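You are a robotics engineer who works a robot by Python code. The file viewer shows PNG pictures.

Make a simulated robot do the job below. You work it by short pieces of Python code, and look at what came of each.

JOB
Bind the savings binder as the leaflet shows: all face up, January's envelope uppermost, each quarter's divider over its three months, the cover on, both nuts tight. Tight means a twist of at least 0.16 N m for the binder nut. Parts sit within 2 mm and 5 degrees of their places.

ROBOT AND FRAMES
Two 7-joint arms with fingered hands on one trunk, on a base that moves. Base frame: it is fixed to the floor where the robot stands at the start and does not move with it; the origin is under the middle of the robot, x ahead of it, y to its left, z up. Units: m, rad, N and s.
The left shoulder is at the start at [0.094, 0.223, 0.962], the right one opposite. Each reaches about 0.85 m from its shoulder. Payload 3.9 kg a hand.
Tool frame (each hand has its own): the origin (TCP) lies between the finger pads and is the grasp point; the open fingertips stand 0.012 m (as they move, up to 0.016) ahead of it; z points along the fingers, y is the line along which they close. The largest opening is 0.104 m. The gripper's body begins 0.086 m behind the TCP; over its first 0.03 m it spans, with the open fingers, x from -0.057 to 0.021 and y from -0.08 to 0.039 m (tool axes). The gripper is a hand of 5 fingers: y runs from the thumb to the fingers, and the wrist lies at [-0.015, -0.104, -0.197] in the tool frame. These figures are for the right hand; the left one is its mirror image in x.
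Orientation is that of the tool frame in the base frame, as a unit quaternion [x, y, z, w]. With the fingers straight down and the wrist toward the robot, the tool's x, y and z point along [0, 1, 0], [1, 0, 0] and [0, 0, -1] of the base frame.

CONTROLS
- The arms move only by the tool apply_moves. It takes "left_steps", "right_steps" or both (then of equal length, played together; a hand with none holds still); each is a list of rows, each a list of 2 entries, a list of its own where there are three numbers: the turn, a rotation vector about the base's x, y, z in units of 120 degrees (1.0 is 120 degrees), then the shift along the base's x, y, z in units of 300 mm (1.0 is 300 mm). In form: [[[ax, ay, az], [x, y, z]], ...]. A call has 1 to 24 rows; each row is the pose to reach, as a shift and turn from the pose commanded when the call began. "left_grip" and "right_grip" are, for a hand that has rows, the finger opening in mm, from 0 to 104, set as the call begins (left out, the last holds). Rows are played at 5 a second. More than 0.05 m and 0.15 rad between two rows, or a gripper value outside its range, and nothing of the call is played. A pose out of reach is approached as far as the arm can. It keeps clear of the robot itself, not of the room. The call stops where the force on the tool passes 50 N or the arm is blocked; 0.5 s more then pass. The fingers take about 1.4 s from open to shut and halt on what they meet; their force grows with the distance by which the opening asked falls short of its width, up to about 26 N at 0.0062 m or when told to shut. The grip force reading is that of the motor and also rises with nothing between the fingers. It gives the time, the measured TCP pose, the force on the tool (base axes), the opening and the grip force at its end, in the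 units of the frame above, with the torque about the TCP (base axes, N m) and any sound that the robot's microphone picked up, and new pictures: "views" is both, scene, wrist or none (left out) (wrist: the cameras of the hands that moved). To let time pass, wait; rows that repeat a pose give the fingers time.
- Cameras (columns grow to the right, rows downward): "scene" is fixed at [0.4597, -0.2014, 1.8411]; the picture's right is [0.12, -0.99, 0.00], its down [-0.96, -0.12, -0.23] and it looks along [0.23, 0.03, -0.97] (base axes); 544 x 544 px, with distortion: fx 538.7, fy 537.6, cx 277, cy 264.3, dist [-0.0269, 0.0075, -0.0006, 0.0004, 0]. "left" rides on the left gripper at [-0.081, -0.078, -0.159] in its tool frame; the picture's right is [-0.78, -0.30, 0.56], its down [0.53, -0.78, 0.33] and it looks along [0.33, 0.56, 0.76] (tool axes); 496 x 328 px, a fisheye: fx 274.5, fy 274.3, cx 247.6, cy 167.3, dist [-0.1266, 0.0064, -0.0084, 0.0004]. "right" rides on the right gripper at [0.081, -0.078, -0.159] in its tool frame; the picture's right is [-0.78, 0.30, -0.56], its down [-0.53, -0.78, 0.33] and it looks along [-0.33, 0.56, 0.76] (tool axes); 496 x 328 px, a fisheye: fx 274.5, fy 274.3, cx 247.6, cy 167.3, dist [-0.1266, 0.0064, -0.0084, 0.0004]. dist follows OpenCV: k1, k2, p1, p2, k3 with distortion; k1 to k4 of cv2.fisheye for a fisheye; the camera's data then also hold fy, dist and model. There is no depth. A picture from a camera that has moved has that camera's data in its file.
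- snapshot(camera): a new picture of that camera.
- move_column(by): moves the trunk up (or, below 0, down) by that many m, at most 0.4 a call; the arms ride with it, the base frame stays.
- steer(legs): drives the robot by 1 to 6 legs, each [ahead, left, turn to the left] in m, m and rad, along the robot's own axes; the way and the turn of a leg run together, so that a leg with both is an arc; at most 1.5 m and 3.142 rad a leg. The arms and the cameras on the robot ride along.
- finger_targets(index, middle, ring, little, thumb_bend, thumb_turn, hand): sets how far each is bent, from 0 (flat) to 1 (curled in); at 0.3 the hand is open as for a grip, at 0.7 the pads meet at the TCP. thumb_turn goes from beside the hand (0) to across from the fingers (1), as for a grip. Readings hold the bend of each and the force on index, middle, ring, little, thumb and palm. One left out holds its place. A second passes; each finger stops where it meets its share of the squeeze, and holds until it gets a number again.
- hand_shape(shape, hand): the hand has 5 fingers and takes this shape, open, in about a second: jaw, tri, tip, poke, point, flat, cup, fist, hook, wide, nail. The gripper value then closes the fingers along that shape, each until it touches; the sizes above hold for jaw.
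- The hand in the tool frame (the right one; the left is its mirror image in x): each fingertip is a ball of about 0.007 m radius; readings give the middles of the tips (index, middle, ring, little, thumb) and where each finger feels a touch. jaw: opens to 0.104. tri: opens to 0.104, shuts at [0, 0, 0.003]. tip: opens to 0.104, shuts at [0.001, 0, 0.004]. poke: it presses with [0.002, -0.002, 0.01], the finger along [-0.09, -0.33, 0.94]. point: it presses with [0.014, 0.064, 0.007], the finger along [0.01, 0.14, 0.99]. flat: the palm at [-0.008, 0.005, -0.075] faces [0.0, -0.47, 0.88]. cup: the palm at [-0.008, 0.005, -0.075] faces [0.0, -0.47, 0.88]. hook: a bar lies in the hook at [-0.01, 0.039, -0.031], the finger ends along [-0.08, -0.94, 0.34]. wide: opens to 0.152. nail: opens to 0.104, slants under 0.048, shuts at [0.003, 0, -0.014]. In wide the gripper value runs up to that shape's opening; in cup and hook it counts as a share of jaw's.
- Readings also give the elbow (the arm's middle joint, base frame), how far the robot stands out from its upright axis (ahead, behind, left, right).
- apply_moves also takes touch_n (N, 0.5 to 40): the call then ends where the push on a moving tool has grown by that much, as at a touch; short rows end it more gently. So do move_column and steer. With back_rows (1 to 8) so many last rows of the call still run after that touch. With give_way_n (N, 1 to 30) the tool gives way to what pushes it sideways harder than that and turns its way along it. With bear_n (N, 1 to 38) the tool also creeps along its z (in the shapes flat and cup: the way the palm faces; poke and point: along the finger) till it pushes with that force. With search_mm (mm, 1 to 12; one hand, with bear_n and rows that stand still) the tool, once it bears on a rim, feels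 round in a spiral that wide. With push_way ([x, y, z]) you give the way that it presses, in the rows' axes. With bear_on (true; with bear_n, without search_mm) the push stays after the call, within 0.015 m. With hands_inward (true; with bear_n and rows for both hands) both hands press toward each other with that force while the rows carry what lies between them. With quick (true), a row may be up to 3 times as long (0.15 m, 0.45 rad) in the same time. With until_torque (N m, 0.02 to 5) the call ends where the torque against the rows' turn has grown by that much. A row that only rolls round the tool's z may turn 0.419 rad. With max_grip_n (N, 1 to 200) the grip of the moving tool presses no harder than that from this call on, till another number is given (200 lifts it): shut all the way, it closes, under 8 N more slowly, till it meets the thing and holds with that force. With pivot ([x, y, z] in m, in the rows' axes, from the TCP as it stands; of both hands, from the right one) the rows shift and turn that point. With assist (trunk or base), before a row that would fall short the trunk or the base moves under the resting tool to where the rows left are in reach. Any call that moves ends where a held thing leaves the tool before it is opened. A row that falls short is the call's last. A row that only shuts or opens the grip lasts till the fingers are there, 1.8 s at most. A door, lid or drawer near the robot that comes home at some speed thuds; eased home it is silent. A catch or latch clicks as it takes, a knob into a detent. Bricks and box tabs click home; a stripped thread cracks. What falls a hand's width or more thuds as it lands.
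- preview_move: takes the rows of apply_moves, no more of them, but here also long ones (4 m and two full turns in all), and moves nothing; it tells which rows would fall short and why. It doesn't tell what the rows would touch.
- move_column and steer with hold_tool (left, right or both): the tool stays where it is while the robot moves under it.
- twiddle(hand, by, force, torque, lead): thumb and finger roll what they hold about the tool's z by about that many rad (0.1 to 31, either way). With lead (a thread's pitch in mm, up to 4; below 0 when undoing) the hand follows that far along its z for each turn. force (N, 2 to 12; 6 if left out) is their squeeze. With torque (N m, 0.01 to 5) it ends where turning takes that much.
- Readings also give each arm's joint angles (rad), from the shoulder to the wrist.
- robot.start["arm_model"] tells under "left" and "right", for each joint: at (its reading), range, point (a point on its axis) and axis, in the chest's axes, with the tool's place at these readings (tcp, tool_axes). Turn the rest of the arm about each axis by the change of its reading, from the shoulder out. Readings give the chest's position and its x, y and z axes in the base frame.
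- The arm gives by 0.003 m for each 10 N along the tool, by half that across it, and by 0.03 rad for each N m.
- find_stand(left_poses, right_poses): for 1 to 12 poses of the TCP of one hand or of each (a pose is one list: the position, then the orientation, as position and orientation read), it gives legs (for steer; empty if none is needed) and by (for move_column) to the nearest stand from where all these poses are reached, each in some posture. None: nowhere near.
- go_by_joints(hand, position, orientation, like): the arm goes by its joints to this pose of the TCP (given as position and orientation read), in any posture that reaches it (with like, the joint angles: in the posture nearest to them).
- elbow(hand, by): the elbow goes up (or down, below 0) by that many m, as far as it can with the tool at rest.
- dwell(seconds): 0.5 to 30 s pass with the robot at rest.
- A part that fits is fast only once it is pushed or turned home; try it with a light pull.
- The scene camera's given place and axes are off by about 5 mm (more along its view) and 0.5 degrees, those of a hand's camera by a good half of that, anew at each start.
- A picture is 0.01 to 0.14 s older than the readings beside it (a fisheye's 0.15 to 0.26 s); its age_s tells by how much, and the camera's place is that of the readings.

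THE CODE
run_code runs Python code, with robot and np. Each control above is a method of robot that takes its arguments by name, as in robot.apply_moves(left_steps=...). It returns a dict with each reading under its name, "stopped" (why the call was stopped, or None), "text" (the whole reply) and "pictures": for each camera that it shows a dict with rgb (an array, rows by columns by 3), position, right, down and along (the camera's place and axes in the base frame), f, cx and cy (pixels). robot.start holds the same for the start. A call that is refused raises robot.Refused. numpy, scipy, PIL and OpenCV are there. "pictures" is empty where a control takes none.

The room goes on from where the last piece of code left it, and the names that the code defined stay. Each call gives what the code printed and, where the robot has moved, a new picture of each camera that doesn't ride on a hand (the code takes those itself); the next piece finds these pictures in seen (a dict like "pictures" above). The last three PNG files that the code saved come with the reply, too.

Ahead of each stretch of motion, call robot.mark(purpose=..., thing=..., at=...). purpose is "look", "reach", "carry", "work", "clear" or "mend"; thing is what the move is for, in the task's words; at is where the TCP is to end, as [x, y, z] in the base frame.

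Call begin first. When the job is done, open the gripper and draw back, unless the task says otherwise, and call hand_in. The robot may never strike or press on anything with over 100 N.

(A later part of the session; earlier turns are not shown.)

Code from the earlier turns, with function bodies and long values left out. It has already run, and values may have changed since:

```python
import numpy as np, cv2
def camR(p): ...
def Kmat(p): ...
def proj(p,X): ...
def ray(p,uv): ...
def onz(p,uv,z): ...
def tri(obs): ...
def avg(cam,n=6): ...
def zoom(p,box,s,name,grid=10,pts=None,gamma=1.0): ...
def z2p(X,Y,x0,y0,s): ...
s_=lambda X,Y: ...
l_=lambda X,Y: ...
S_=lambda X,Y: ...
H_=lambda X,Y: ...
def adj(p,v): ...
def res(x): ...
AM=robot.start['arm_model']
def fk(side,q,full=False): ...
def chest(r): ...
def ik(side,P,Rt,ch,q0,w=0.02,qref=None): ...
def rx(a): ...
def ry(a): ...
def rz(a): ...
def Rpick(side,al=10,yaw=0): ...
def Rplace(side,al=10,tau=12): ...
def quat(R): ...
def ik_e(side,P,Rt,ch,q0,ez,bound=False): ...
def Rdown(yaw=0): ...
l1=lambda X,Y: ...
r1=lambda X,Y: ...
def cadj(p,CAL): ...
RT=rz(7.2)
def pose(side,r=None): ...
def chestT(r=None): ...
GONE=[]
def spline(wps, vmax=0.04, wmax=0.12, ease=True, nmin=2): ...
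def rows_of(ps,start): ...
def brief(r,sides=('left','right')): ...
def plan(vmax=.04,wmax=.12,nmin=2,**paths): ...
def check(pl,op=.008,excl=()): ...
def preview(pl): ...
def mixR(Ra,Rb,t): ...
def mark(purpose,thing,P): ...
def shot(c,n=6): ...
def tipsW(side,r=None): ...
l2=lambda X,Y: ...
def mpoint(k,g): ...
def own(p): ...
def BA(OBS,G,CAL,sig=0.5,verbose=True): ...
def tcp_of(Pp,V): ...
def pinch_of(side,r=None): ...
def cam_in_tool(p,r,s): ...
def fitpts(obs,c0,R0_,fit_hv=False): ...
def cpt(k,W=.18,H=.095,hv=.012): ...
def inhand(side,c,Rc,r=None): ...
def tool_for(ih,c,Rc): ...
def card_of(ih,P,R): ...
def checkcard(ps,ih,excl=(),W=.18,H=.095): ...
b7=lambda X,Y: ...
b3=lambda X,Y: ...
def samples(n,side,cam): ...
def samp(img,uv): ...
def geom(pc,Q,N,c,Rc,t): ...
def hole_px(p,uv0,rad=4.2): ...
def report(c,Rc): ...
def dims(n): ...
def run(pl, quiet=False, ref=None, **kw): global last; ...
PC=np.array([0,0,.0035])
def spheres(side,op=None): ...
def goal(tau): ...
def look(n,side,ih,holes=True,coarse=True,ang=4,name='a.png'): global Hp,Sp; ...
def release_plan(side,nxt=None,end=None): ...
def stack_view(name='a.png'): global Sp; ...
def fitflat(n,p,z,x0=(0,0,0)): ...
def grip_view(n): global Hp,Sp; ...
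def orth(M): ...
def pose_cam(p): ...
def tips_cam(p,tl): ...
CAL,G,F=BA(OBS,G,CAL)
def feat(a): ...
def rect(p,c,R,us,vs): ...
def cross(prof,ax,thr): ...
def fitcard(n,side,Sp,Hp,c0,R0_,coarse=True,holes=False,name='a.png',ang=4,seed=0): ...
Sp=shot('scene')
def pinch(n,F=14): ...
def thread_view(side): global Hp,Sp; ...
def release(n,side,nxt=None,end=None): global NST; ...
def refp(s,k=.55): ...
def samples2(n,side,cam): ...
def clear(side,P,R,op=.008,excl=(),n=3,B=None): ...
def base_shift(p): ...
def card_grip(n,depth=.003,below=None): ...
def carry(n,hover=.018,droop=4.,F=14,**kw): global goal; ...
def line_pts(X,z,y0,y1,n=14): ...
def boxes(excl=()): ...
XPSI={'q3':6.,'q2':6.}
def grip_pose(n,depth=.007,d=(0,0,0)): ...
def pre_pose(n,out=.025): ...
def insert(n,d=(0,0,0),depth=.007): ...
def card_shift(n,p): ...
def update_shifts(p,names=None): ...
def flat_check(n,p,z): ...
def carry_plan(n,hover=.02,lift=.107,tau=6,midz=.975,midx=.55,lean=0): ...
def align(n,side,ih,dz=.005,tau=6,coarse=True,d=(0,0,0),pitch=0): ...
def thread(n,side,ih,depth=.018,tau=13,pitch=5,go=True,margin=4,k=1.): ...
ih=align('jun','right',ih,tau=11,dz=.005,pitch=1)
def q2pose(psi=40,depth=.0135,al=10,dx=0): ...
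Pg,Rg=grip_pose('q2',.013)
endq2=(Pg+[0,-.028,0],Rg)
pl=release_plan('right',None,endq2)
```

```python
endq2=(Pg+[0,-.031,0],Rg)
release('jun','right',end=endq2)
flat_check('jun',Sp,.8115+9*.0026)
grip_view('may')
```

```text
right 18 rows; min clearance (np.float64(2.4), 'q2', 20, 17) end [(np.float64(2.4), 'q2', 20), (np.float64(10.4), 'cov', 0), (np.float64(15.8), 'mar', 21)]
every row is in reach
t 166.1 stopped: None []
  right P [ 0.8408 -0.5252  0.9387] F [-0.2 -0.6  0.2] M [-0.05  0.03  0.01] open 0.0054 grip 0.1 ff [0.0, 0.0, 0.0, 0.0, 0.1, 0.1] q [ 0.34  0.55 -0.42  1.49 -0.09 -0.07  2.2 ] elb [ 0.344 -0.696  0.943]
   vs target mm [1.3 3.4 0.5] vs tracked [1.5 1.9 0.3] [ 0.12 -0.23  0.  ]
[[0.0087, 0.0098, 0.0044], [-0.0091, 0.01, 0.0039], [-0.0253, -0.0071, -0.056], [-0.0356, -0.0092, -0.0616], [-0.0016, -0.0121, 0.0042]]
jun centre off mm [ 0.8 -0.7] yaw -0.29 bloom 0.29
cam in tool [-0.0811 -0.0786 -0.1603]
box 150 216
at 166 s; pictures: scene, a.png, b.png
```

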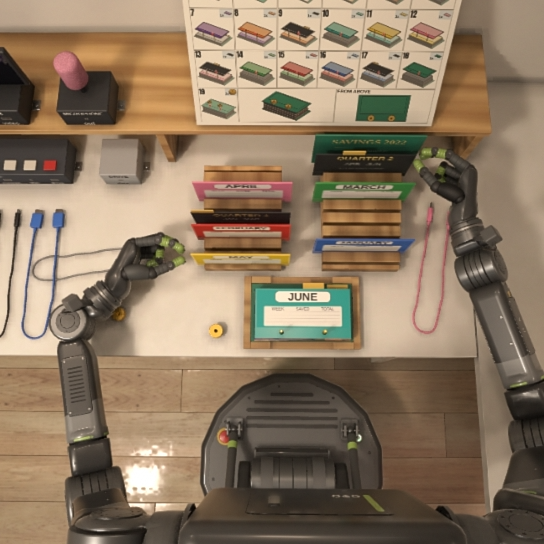

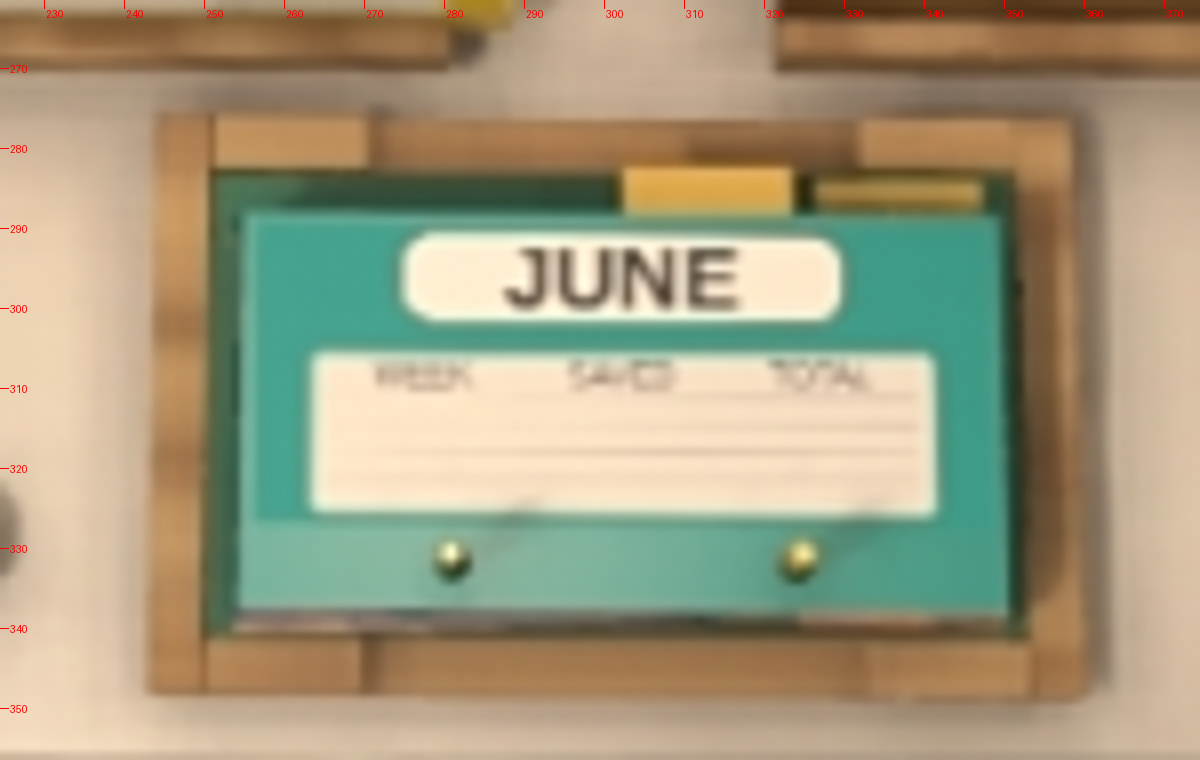

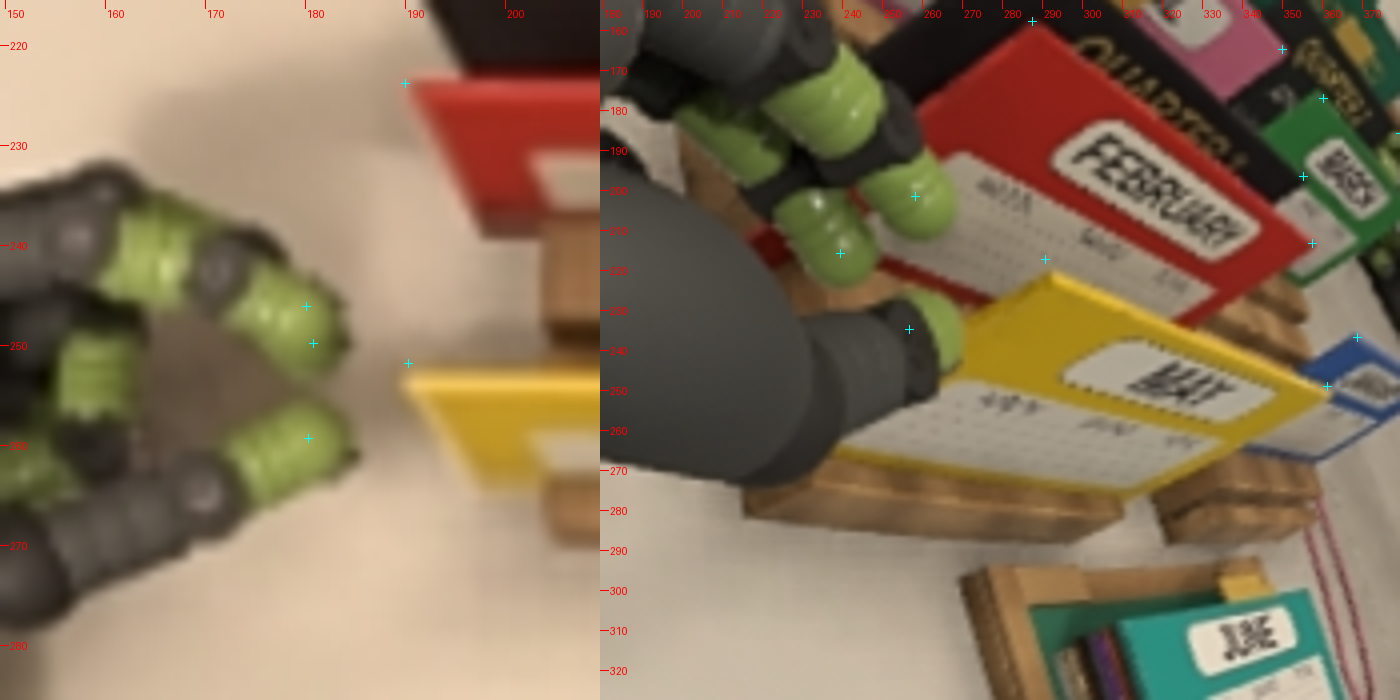

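```python
insert('may',d=(-.0012,0,0),depth=.008);pinch('may',14);grip_view('may')
pl,_=carry_plan('may',lift=.06,midz=.945,tau=9);GONE.remove('may')
```

```text
t 167.8 stopped: None []
  left P [ 0.6701 -0.1089  0.8814] F [ 0.1  0.1 -0.1] M [0.01 0.04 0.  ] open 0.0055 grip 0.0 ff [0.1, 0.1, 0.0, 0.1, 0.0, 0.0] q [-0.05  0.32  0.18  1.61  1.8  -0.94  0.02] elb [0.242 0.02  0.894]
   vs target mm [-0.5 -0.3 -1.1] vs tracked [-0.5  0.5 -3. ] [-0.07  0.04 -0.23]
[[-0.0087, 0.012, 0.0044], [0.009, 0.0097, 0.0039]]
t 169.0 stopped: None []
  left P [ 0.6703 -0.1092  0.8819] F [-0.  -0.3  0.2] M [ 0.03 -0.   -0.01] open 0.0006 grip 14.0 ff [6.1, 7.0, 0.0, 0.0, 12.9, 0.0] q [-0.05  0.32  0.18  1.61  1.8  -0.94  0.02] elb [0.242 0.02  0.894]
   vs target mm [ 0.2 -0.2  0.5] vs tracked [-0.3  0.2 -2.5] [-0.07 -0.08 -0.13]
[[-0.0087, 0.0066, 0.0045], [0.0102, 0.0063, 0.0035], [0.0251, -0.0071, -0.0599], [0.0364, -0.0064, -0.0656], [-0.0001, -0.0056, 0.0022]] [[-0.0081, 0.0018, 0.0025], [0.0102, 0.0032, 0.003], None, None, [-0.0001, -0.001, 0.0035]] [0.7, 0.7, 0.98, 0.99, 0.7, 1.0]
cam in tool [-0.0806 -0.0788 -0.1604]
box 166 219
left 17 rows; min clearance (np.float64(16.1), 'feb', 6, 0) end [(np.float64(25.6), 'stack', 6), (np.float64(34.1), 'tray', 7), (np.float64(43.1), 'nutA', 19)]
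card clearance [(24, 'tray'), (41, 'tray'), (51, 'tray'), (43, 'stack'), (39, 'stack'), (40, 'stack'), (43, 'stack'), (47, 'stack'), (52, 'stack'), (47, 'posts'), (43, 'posts'), (42, 'posts'), (43, 'posts'), (44, 'posts'), (42, 'posts'), (36, 'posts'), (20, 'posts')]
at 169 s; pictures: scene, b.png
```

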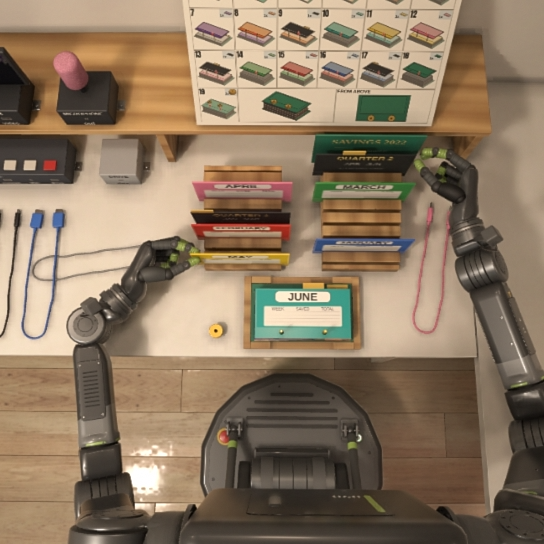

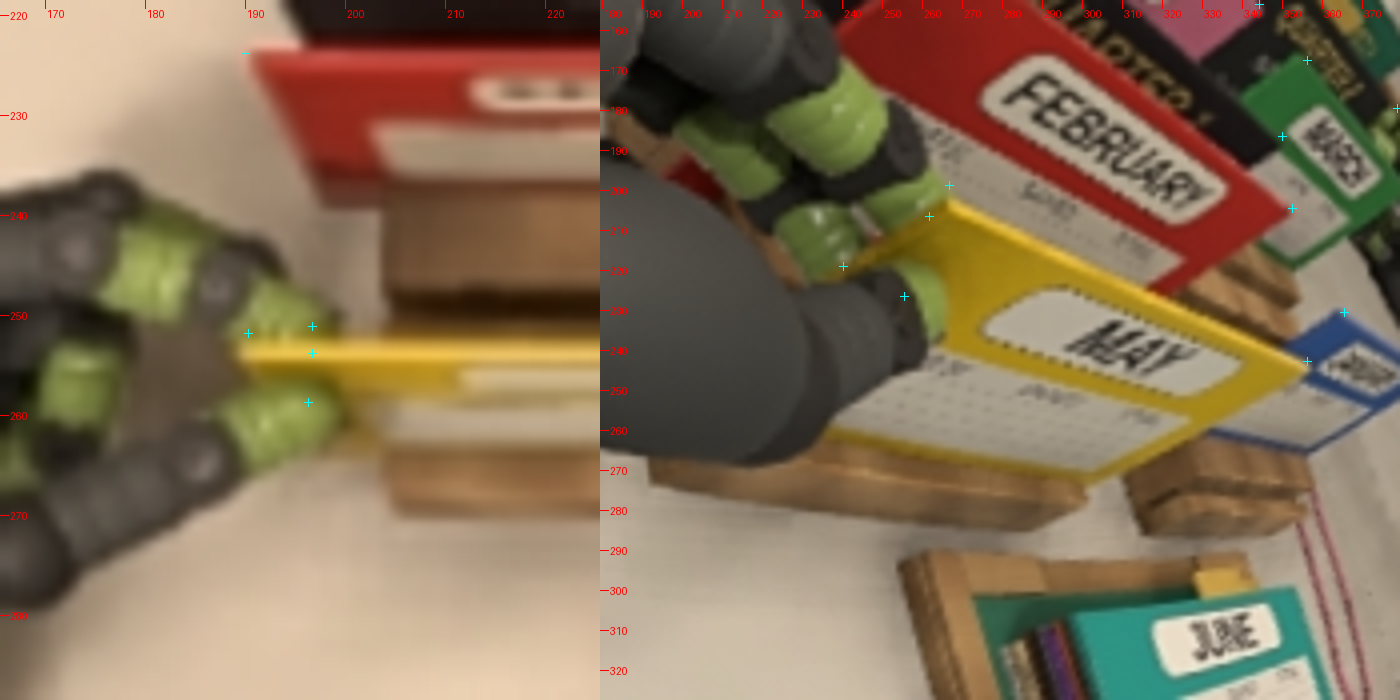

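```python
ih=carry('may',lift=.06,midz=.94,tau=9,droop=5,hover=.016)
```

```text
left 17 rows; min clearance (np.float64(16.1), 'feb', 6, 0) end [(np.float64(20.8), 'stack', 6), (np.float64(27.2), 'tray', 7), (np.float64(32.0), 'nutA', 19)]
card clearance [(24, 'tray'), (41, 'tray'), (51, 'tray'), (44, 'stack'), (40, 'stack'), (41, 'stack'), (44, 'stack'), (48, 'stack'), (52, 'stack'), (46, 'posts'), (42, 'posts'), (41, 'posts'), (43, 'posts'), (44, 'posts'), (42, 'posts'), (36, 'posts'), (20, 'posts')]
t 172.8 stopped: None []
  left P [ 0.5979 -0.2245  0.8908] F [-0.8 -1.   1. ] M [ 0.02 -0.04 -0.01] open 0.0003 grip 14.2 ff [6.6, 6.1, 0.0, 0.1, 12.3, 0.0] q [ 0.19  0.58 -0.31  1.92  1.37 -1.37  1.93] elb [0.309 0.095 0.934]
   vs target mm [-1.  -0.8 -0.8] vs tracked [-1.3 -0.6 -3.3] [-0.12  0.1   0.15]
[[-0.0087, 0.0066, 0.0045], [0.0102, 0.0063, 0.0035]]
fit ['scene 106/106 med 0.09', '[-0.02, 0.01, -0.03, -0.04, 0.7, 0.24, 0.53, 0.41]', 'left 62/62 med 0.29'] pinch in card mm [-81.1  64.   -2. ]
holes - post tips (mm): L [-2.9  0.9 13.6] R [-2.9  1.  10.2] rot vs flat [  2.4 -10.1  -0.2]
in-hand change mm [ 2.7  3.7 -1.1] deg [-2.4  0.5  1.1]
at 173 s; pictures: scene, a.png
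```

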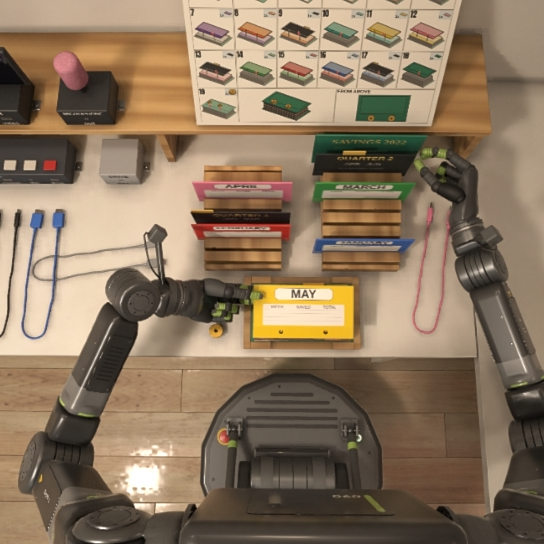

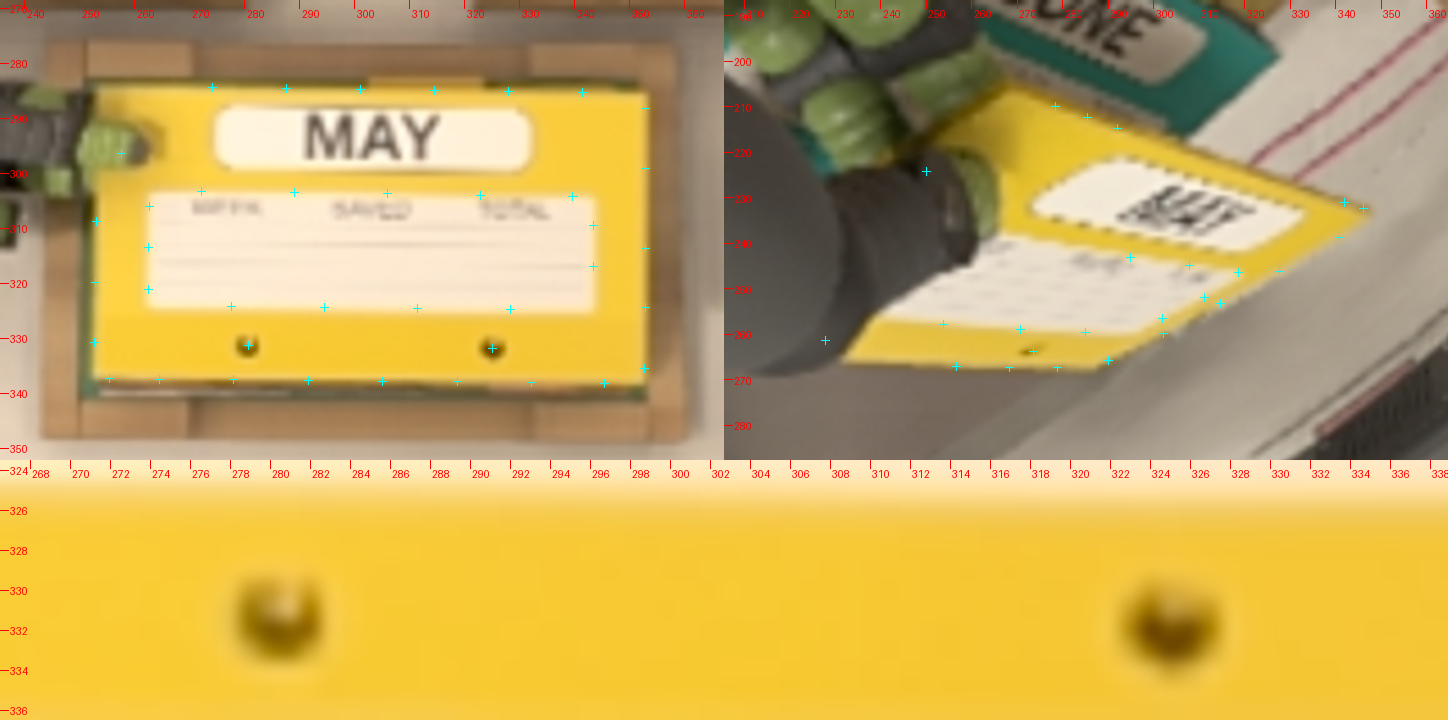

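```python
ih=align('may','left',ih,tau=11,dz=.0055,pitch=1)
```

```text
left 2 rows; min clearance (np.float64(12.2), 'stack', 6, 1) end [(np.float64(12.2), 'stack', 6), (np.float64(18.1), 'tray', 7), (np.float64(22.5), 'nutA', 19)]
t 173.7 stopped: None []
  left P [ 0.6    -0.2244  0.8829] F [-0.9  0.2 -0.8] M [0.03 0.02 0.02] open 0.0003 grip 14.1 ff [6.5, 6.1, 0.1, 0.1, 12.4, 0.0] q [ 0.18  0.57 -0.3   1.89  1.38 -1.35  1.87] elb [0.304 0.092 0.927]
   vs target mm [-0.5  0.8 -0.5] vs tracked [-1.6  0.5 -3.1] [-0.39  0.11  0.24]
[[-0.0087, 0.0066, 0.0045], [0.0102, 0.0063, 0.0035]]
fit ['scene 106/106 med 0.14', '[0.06, 0.08, -0.14, -0.1, 0.54, 0.35, 0.5, 0.57]', 'left 62/62 med 0.24'] pinch in card mm [-82.4  63.9  -2.2]
holes - post tips (mm): L [ 0.  -0.   5.3] R [ 0.2 -0.   3.8] rot vs flat [  1.1 -10.9  -0. ]
in-hand change mm [-0.4  0.9  0.7] deg [-0.3  0.1 -0.1]
at 174 s; pictures: scene, a.png
```

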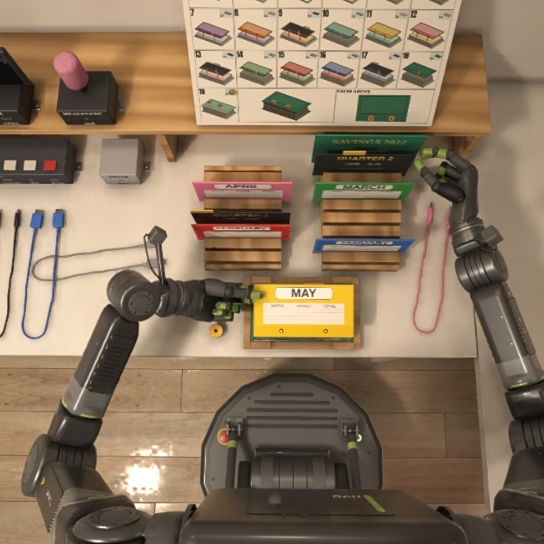

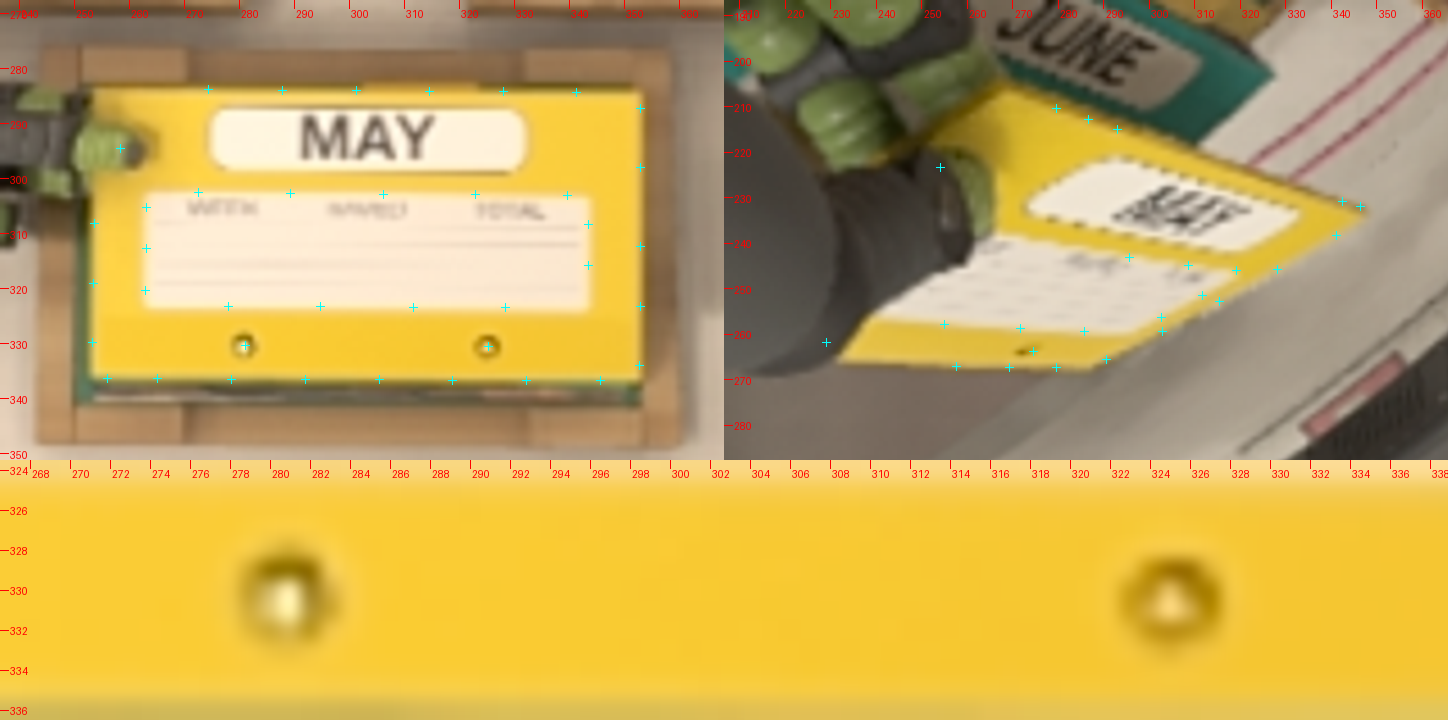

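```python
thread('may','left',ih,tau=16,pitch=5,margin=3.5)
```

```text
left 5 rows; min clearance (np.float64(4.0), 'stack', 6, 3) end [(np.float64(4.2), 'stack', 6), (np.float64(11.9), 'tray', 7), (np.float64(17.9), 'nutA', 19)]
depth 0.015 [[0.1, -0.0, 0.4], [-0.0, 0.0, -3.2], [-0.1, -0.0, -6.5], [-0.1, -0.1, -11.0], [-0.0, -0.0, -15.0]]
t 175.1 stopped: None []
  left P [ 0.6002 -0.2276  0.8764] F [-1.2 -0.4 -0.5] M [0.03 0.02 0.01] open 0.0 grip 13.9 ff [6.3, 5.7, 0.1, 0.1, 12.2, 0.0] q [ 0.17  0.58 -0.33  1.93  1.28 -1.31  1.85] elb [0.306 0.093 0.933]
   vs target mm [ 1.4 -1.7  1.5] vs tracked [-0.2 -1.1 -1.6] [-0.13 -0.04  0.02]
[[-0.0087, 0.0066, 0.0045], [0.0101, 0.0063, 0.0033]]
at 175 s; pictures: scene, a.png
```

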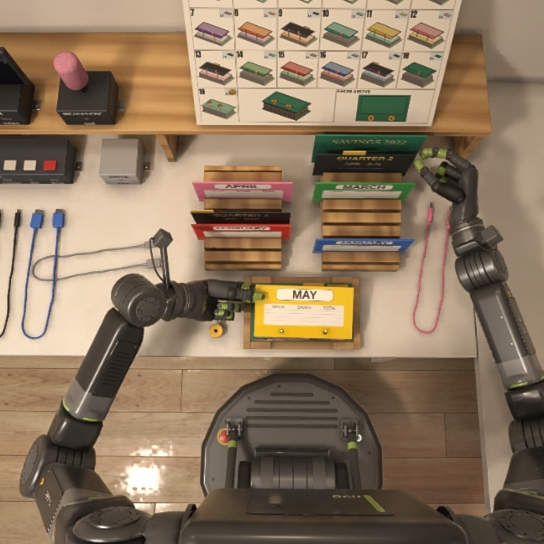

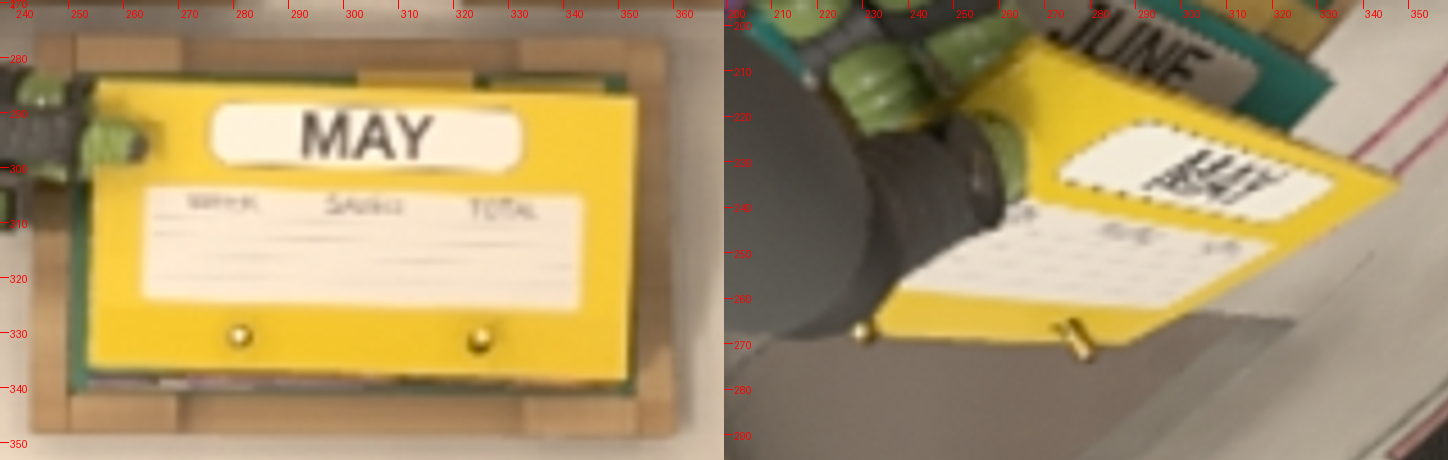

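```python
release('may','left','apr')
flat_check('may',Sp,.8115+10*.0026)
grip_view('apr')
```

```text
left 16 rows; min clearance (np.float64(5.6), 'stack', 6, 0) end [(np.float64(9.0), 'apr', 20), (np.float64(29.9), 'drive', 19), (np.float64(31.1), 'q1', 21)]
every row is in reach
t 179.5 stopped: None []
  left P [ 0.797  -0.0836  0.9199] F [ 0.5 -0.3 -0.2] M [ 0.02 -0.02 -0.02] open 0.0069 grip 0.1 ff [0.1, 0.0, 0.1, 0.1, 0.0, 0.0] q [ 0.39  0.35  0.11  1.21  1.74 -1.02  0.04] elb [0.372 0.028 0.925]
   vs target mm [ 3.8  2.  -2.5] vs tracked [ 3.7  0.9 -4. ] [-0.07 -0.07 -0.39]
[[-0.0085, 0.0097, 0.0042], [0.009, 0.0107, 0.0043], [0.025, -0.0073, -0.0549], [0.0364, -0.0074, -0.0624], [0.0006, -0.0108, 0.0023]]
may centre off mm [ 0.3 -0. ] yaw -0.23 bloom 0.27
cam in tool [-0.0811 -0.0797 -0.1596]
box 152 147
at 179 s; pictures: scene, a.png, b.png
```

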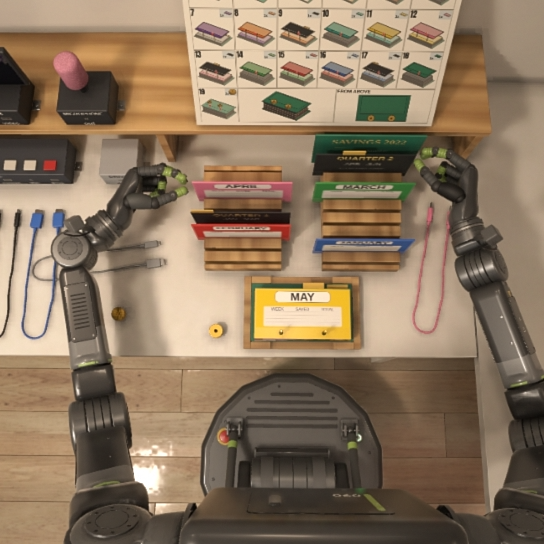

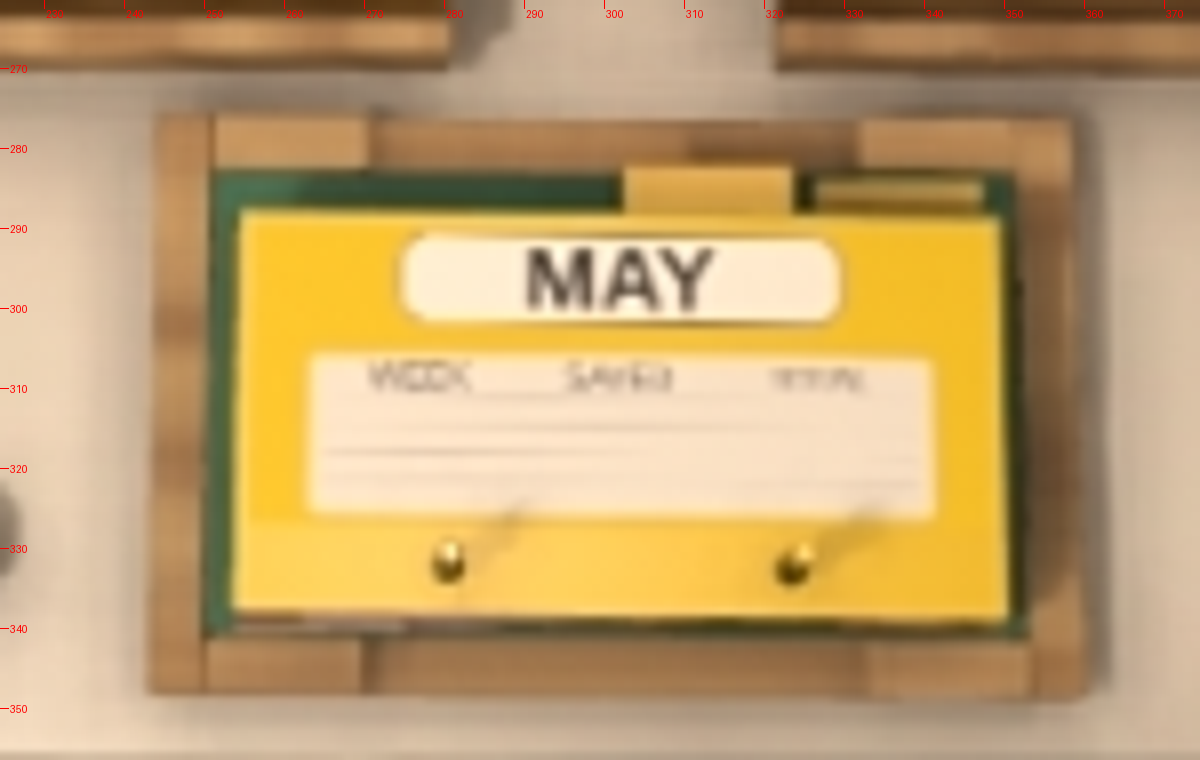

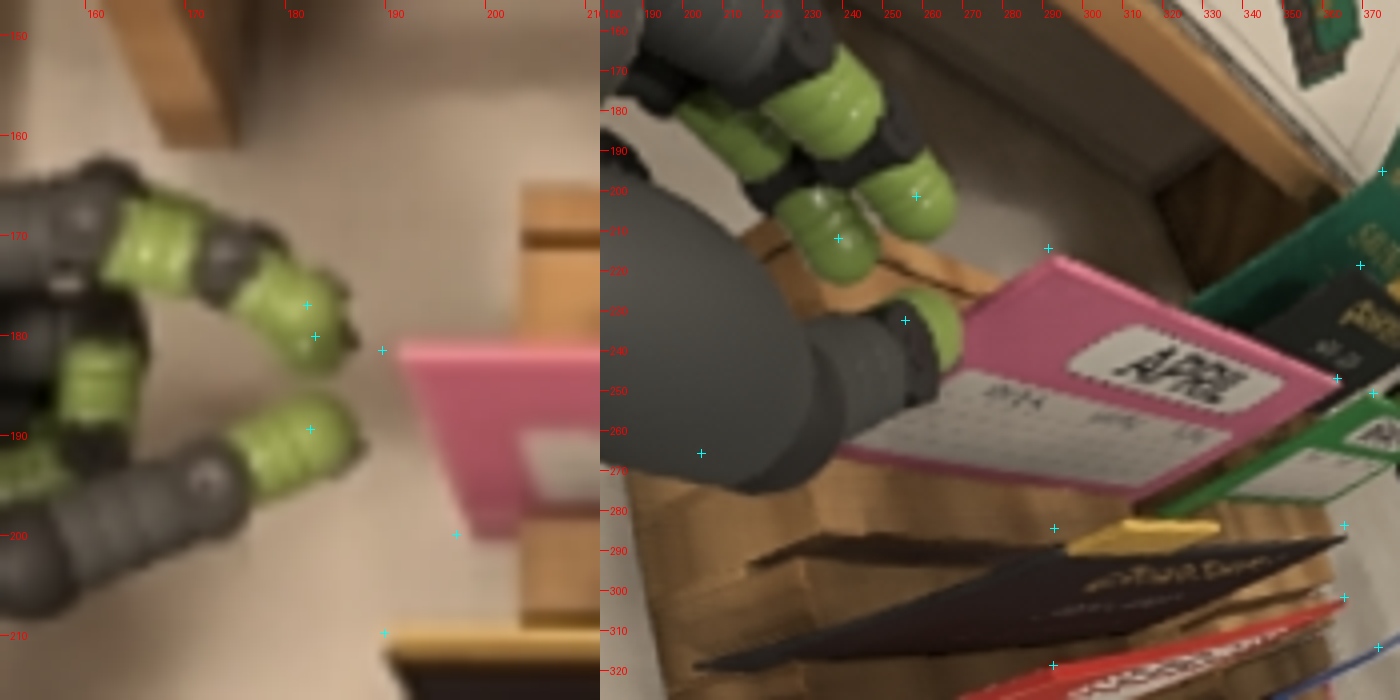

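```python
insert('apr',d=(-.0005,0,0),depth=.008)
grip_view('apr')
```

```text
t 180.8 stopped: None []
  left P [ 0.7952 -0.1115  0.9213] F [0.4 0.2 0.9] M [-0.01  0.01 -0.01] open 0.0069 grip 0.0 ff [0.0, 0.0, 0.0, 0.0, 0.1, 0.0] q [ 0.36  0.31  0.08  1.28  1.7  -0.96  0.09] elb [0.366 0.019 0.917]
   vs target mm [ 1.2  0.1 -1.2] vs tracked [ 2.2  0.4 -4. ] [-0.08  0.22 -0.18]
[[-0.0085, 0.0097, 0.0042], [0.009, 0.0107, 0.0043]]
cam in tool [-0.0811 -0.0791 -0.1595]
box 167 147
at 181 s; pictures: scene, b.png
```

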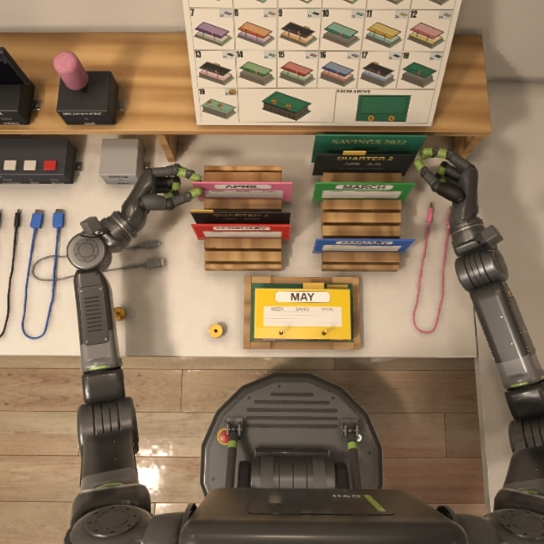

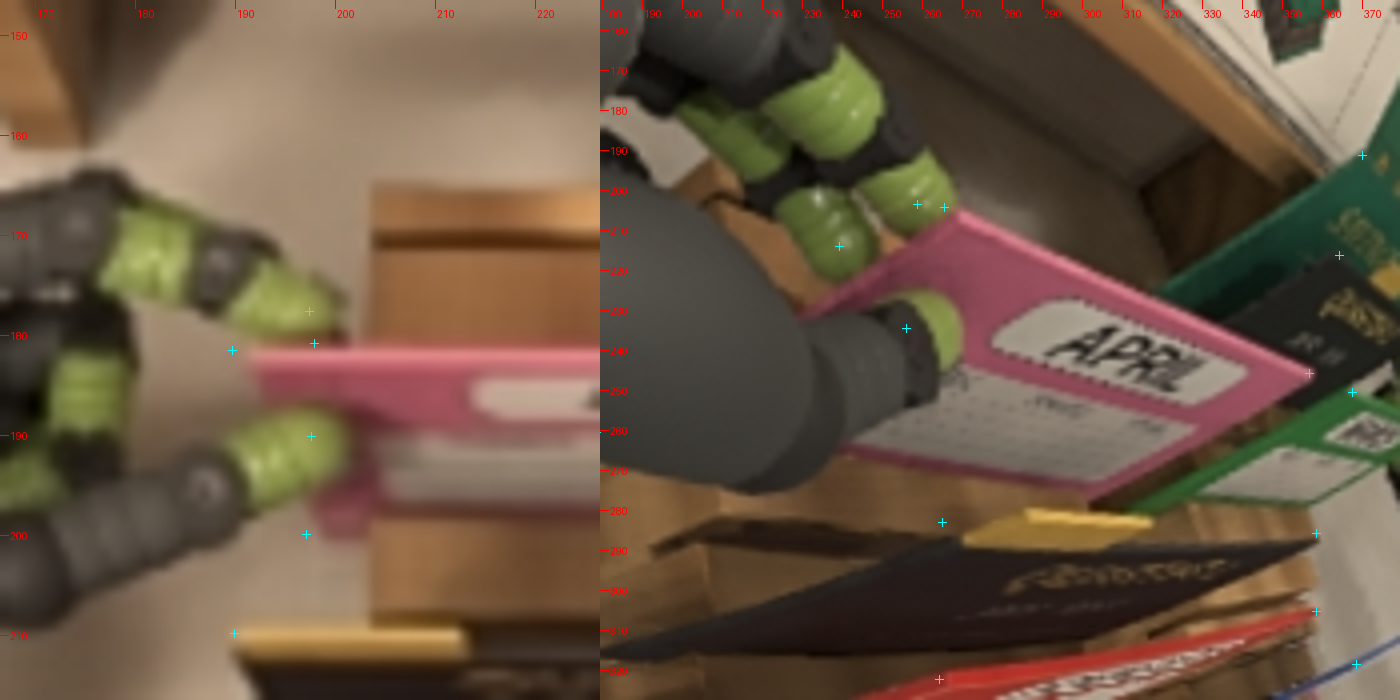

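```python
r=pinch('apr',14)
ff=r['left_finger forces']
if min(ff[0],ff[1])>4 and ff[4]>10:
    ih=carry('apr',lift=.110,tau=10,droop=6,hover=.016)
```

```text
t 181.9 stopped: None []
  left P [ 0.7951 -0.1113  0.9213] F [-1.1  0.4  0.2] M [0.   0.01 0.04] open 0.0012 grip 13.7 ff [6.6, 5.2, 0.0, 0.1, 12.0, 0.0] q [ 0.36  0.31  0.08  1.28  1.7  -0.96  0.09] elb [0.366 0.019 0.917]
   vs target mm [-0.1  0.2  0. ] vs tracked [ 2.2  0.6 -4. ] [-0.08  0.22 -0.18]
[[-0.0071, 0.0062, 0.0034], [0.0092, 0.0059, 0.0025], [0.0246, -0.0077, -0.0597], [0.0354, -0.007, -0.0656], [0.0007, -0.0071, 0.0018]] [[-0.0074, 0.0019, 0.002], [0.0087, 0.0006, 0.003], None, None, [0.0001, -0.0019, 0.003]] [0.7, 0.7, 0.98, 0.99, 0.69, 1.0]
left 18 rows; min clearance (np.float64(19.0), 'stack', 6, 17) end [(np.float64(19.0), 'stack', 6), (np.float64(27.6), 'tray', 7), (np.float64(31.0), 'nutA', 19)]
card clearance [(46, 'mar'), (46, 'mar'), (46, 'mar'), (46, 'mar'), (37, 'q1'), (26, 'q1'), (25, 'q1'), (39, 'q1'), (51, 'feb'), (65, 'jan'), (80, 'jan'), (88, 'q1'), (89, 'feb'), (80, 'posts'), (67, 'posts'), (53, 'posts'), (38, 'posts'), (20, 'posts')]
t 186.1 stopped: None []
  left P [ 0.5943 -0.2246  0.8948] F [ 0.1  0.2 -1. ] M [0.01 0.02 0.03] open 0.0012 grip 14.3 ff [6.6, 5.9, 0.1, 0.0, 12.3, 0.1] q [ 0.17  0.58 -0.29  1.94  1.38 -1.36  1.91] elb [0.304 0.092 0.934]
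   vs target mm [-4.1 -2.2  2.2] vs tracked [-2.  -1.6 -1.8] [-0.29  0.05  0.01]
[[-0.0095, 0.0059, 0.0037], [0.0092, 0.0059, 0.0025]]
fit ['scene 106/106 med 0.20', '[-0.12, -0.32, -0.0, -0.01, 0.61, 0.23, 0.58, 0.36]', 'left 61/62 med 0.29'] pinch in card mm [-83.7  64.4  -1.7]
holes - post tips (mm): L [-4.6 -0.4 19.1] R [-4.4 -0.4 20.5] rot vs flat [ -1.  -11.6   0.3]
in-hand change mm [ 0.3 -1.1 -1.2] deg [ 0.8 -0.4  1.5]
at 186 s; pictures: scene, a.png
```

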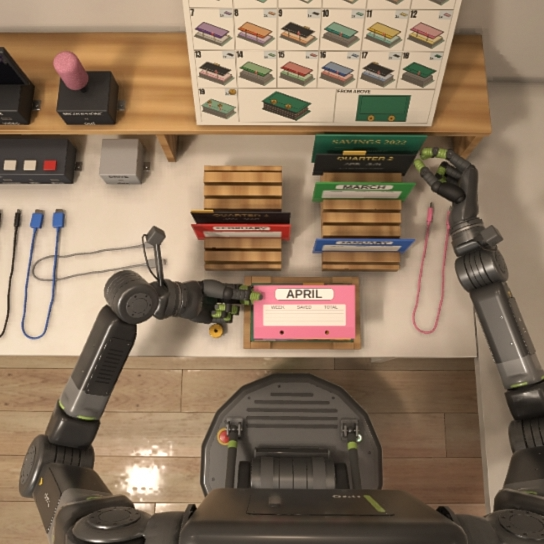

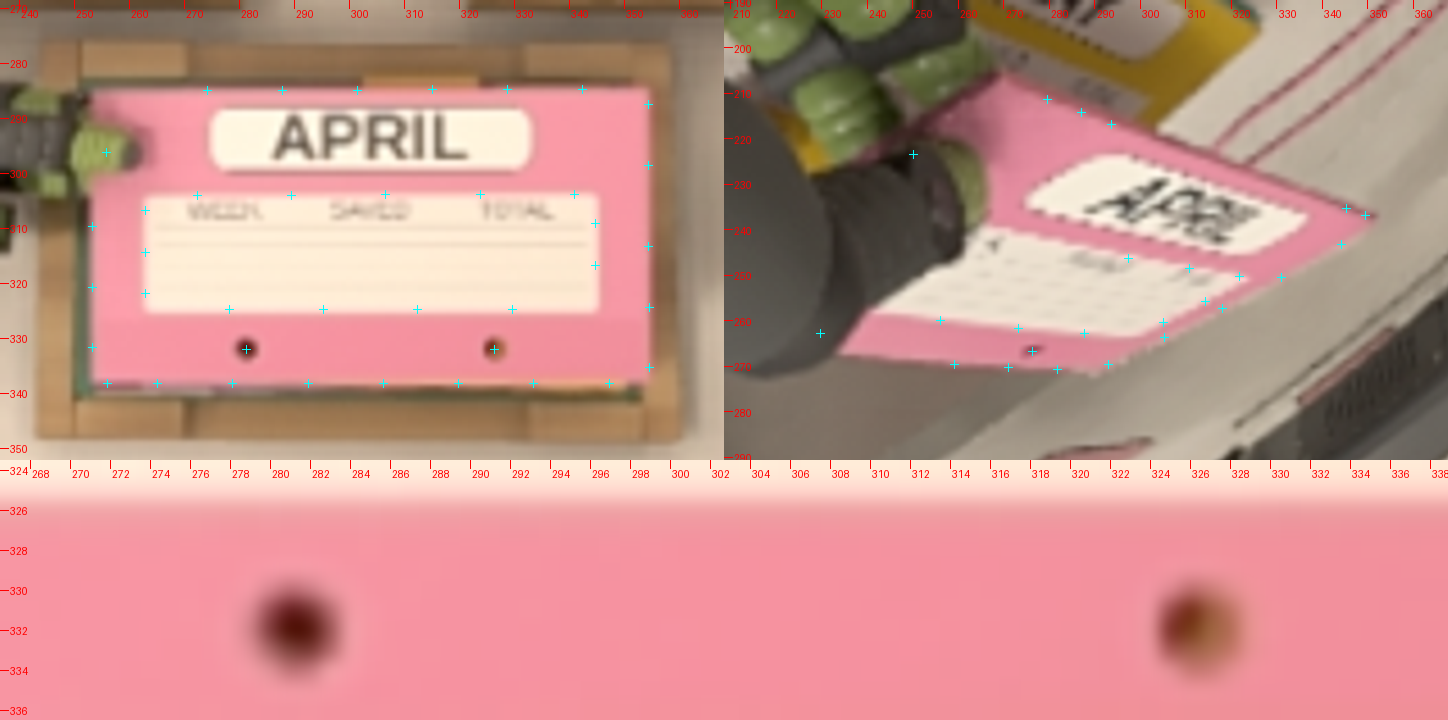

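```python
ih=align('apr','left',ih,tau=12,dz=.0055,pitch=1)
```

```text
left 2 rows; min clearance (np.float64(10.5), 'stack', 6, 1) end [(np.float64(10.5), 'stack', 6), (np.float64(19.9), 'tray', 7), (np.float64(25.4), 'nutA', 19)]
t 186.9 stopped: None []
  left P [ 0.5992 -0.2246  0.8853] F [ 0.8 -0.   0.4] M [ 0.01 -0.02 -0.01] open 0.0012 grip 14.2 ff [6.6, 5.9, 0.0, 0.0, 12.3, 0.0] q [ 0.19  0.58 -0.31  1.92  1.35 -1.36  1.9 ] elb [0.311 0.092 0.933]
   vs target mm [0.1 0.2 1.4] vs tracked [-1.2 -0.5 -0.5] [-0.52  0.03 -0.22]
[[-0.0095, 0.0059, 0.0037], [0.0092, 0.0059, 0.0025]]
fit ['scene 106/106 med 0.13', '[0.03, 0.2, 0.06, 0.03, 0.64, -0.05, 0.51, 0.32]', 'left 62/62 med 0.30'] pinch in card mm [-82.6  64.8  -1.2]
holes - post tips (mm): L [-1.1 -0.1  7.4] R [-1.  -0.1  7.1] rot vs flat [  0.2 -12.3   0. ]
in-hand change mm [ 0.8 -0.2  0.6] deg [ 0.5 -0.4  0.3]
at 187 s; pictures: scene, a.png
```

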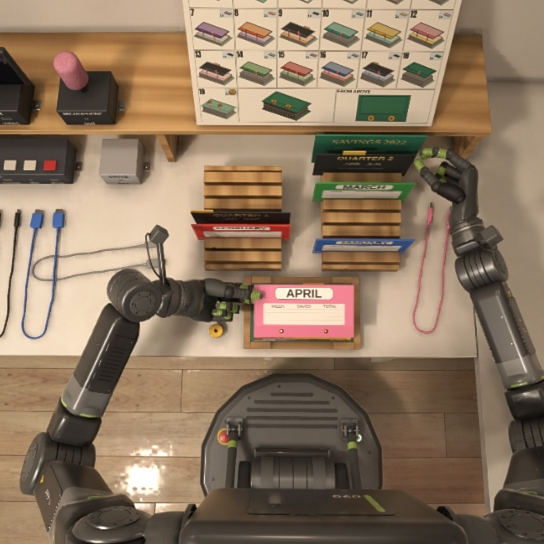

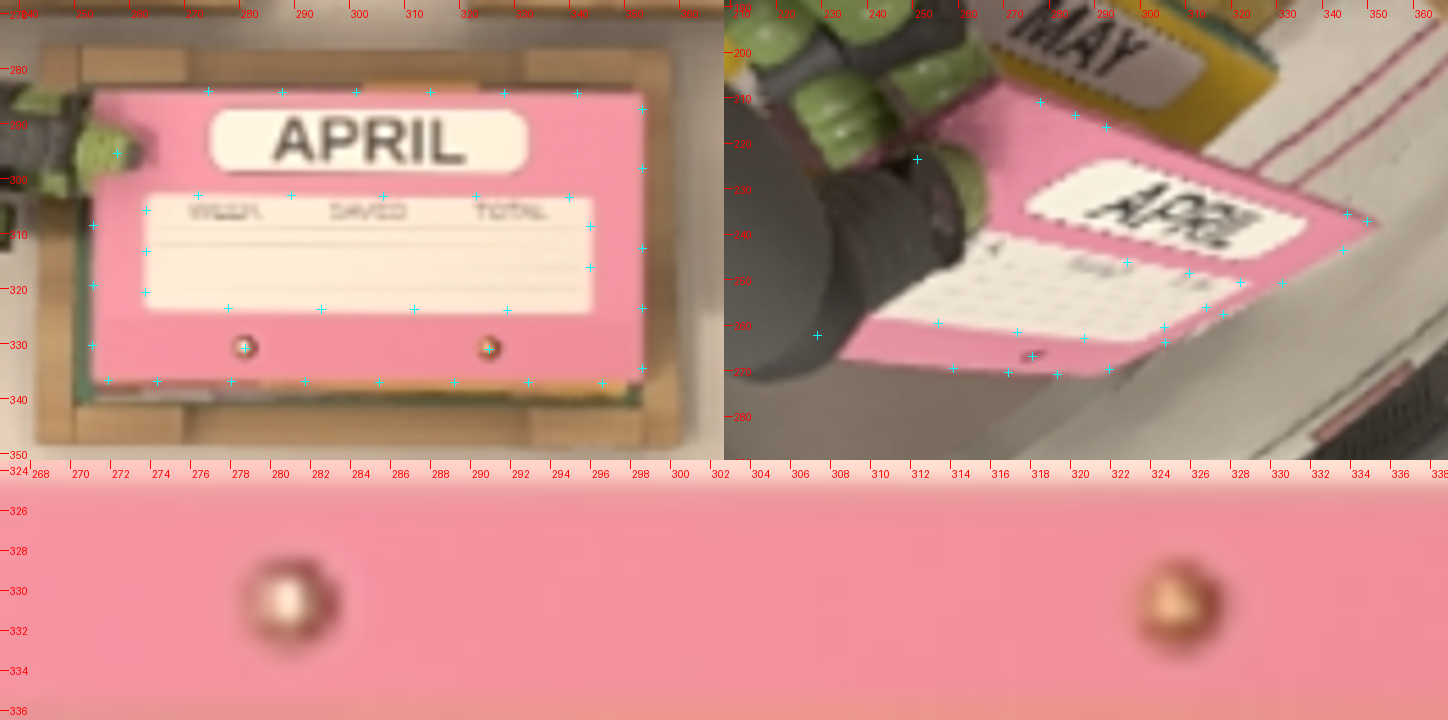

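```python
thread('apr','left',ih,tau=17,pitch=5.5,margin=3)
```

```text
left 6 rows; min clearance (np.float64(3.4), 'stack', 6, 4) end [(np.float64(3.6), 'stack', 6), (np.float64(15.4), 'tray', 7), (np.float64(24.0), 'nutA', 19)]
depth 0.015 [[0.0, 0.0, 6.8], [-0.0, 0.0, 1.3], [-0.0, -0.0, -2.6], [0.1, 0.0, -6.3], [0.1, -0.0, -10.9], [0.0, 0.0, -15.0]]
t 188.4 stopped: None []
  left P [ 0.5989 -0.2252  0.8725] F [-1.3  0.2  0.1] M [0.01 0.02 0.01] open 0.0011 grip 13.9 ff [7.6, 5.1, 0.0, 0.0, 12.8, 0.0] q [ 0.19  0.58 -0.35  1.96  1.23 -1.34  1.9 ] elb [0.307 0.091 0.935]
   vs target mm [-0.2  1.2 -3.5] vs tracked [-1.4  0.7 -3.9] [-0.51  0.13 -0.02]
[[-0.0095, 0.0059, 0.0037], [0.0092, 0.0059, 0.0025]]
at 188 s; pictures: scene, a.png
```

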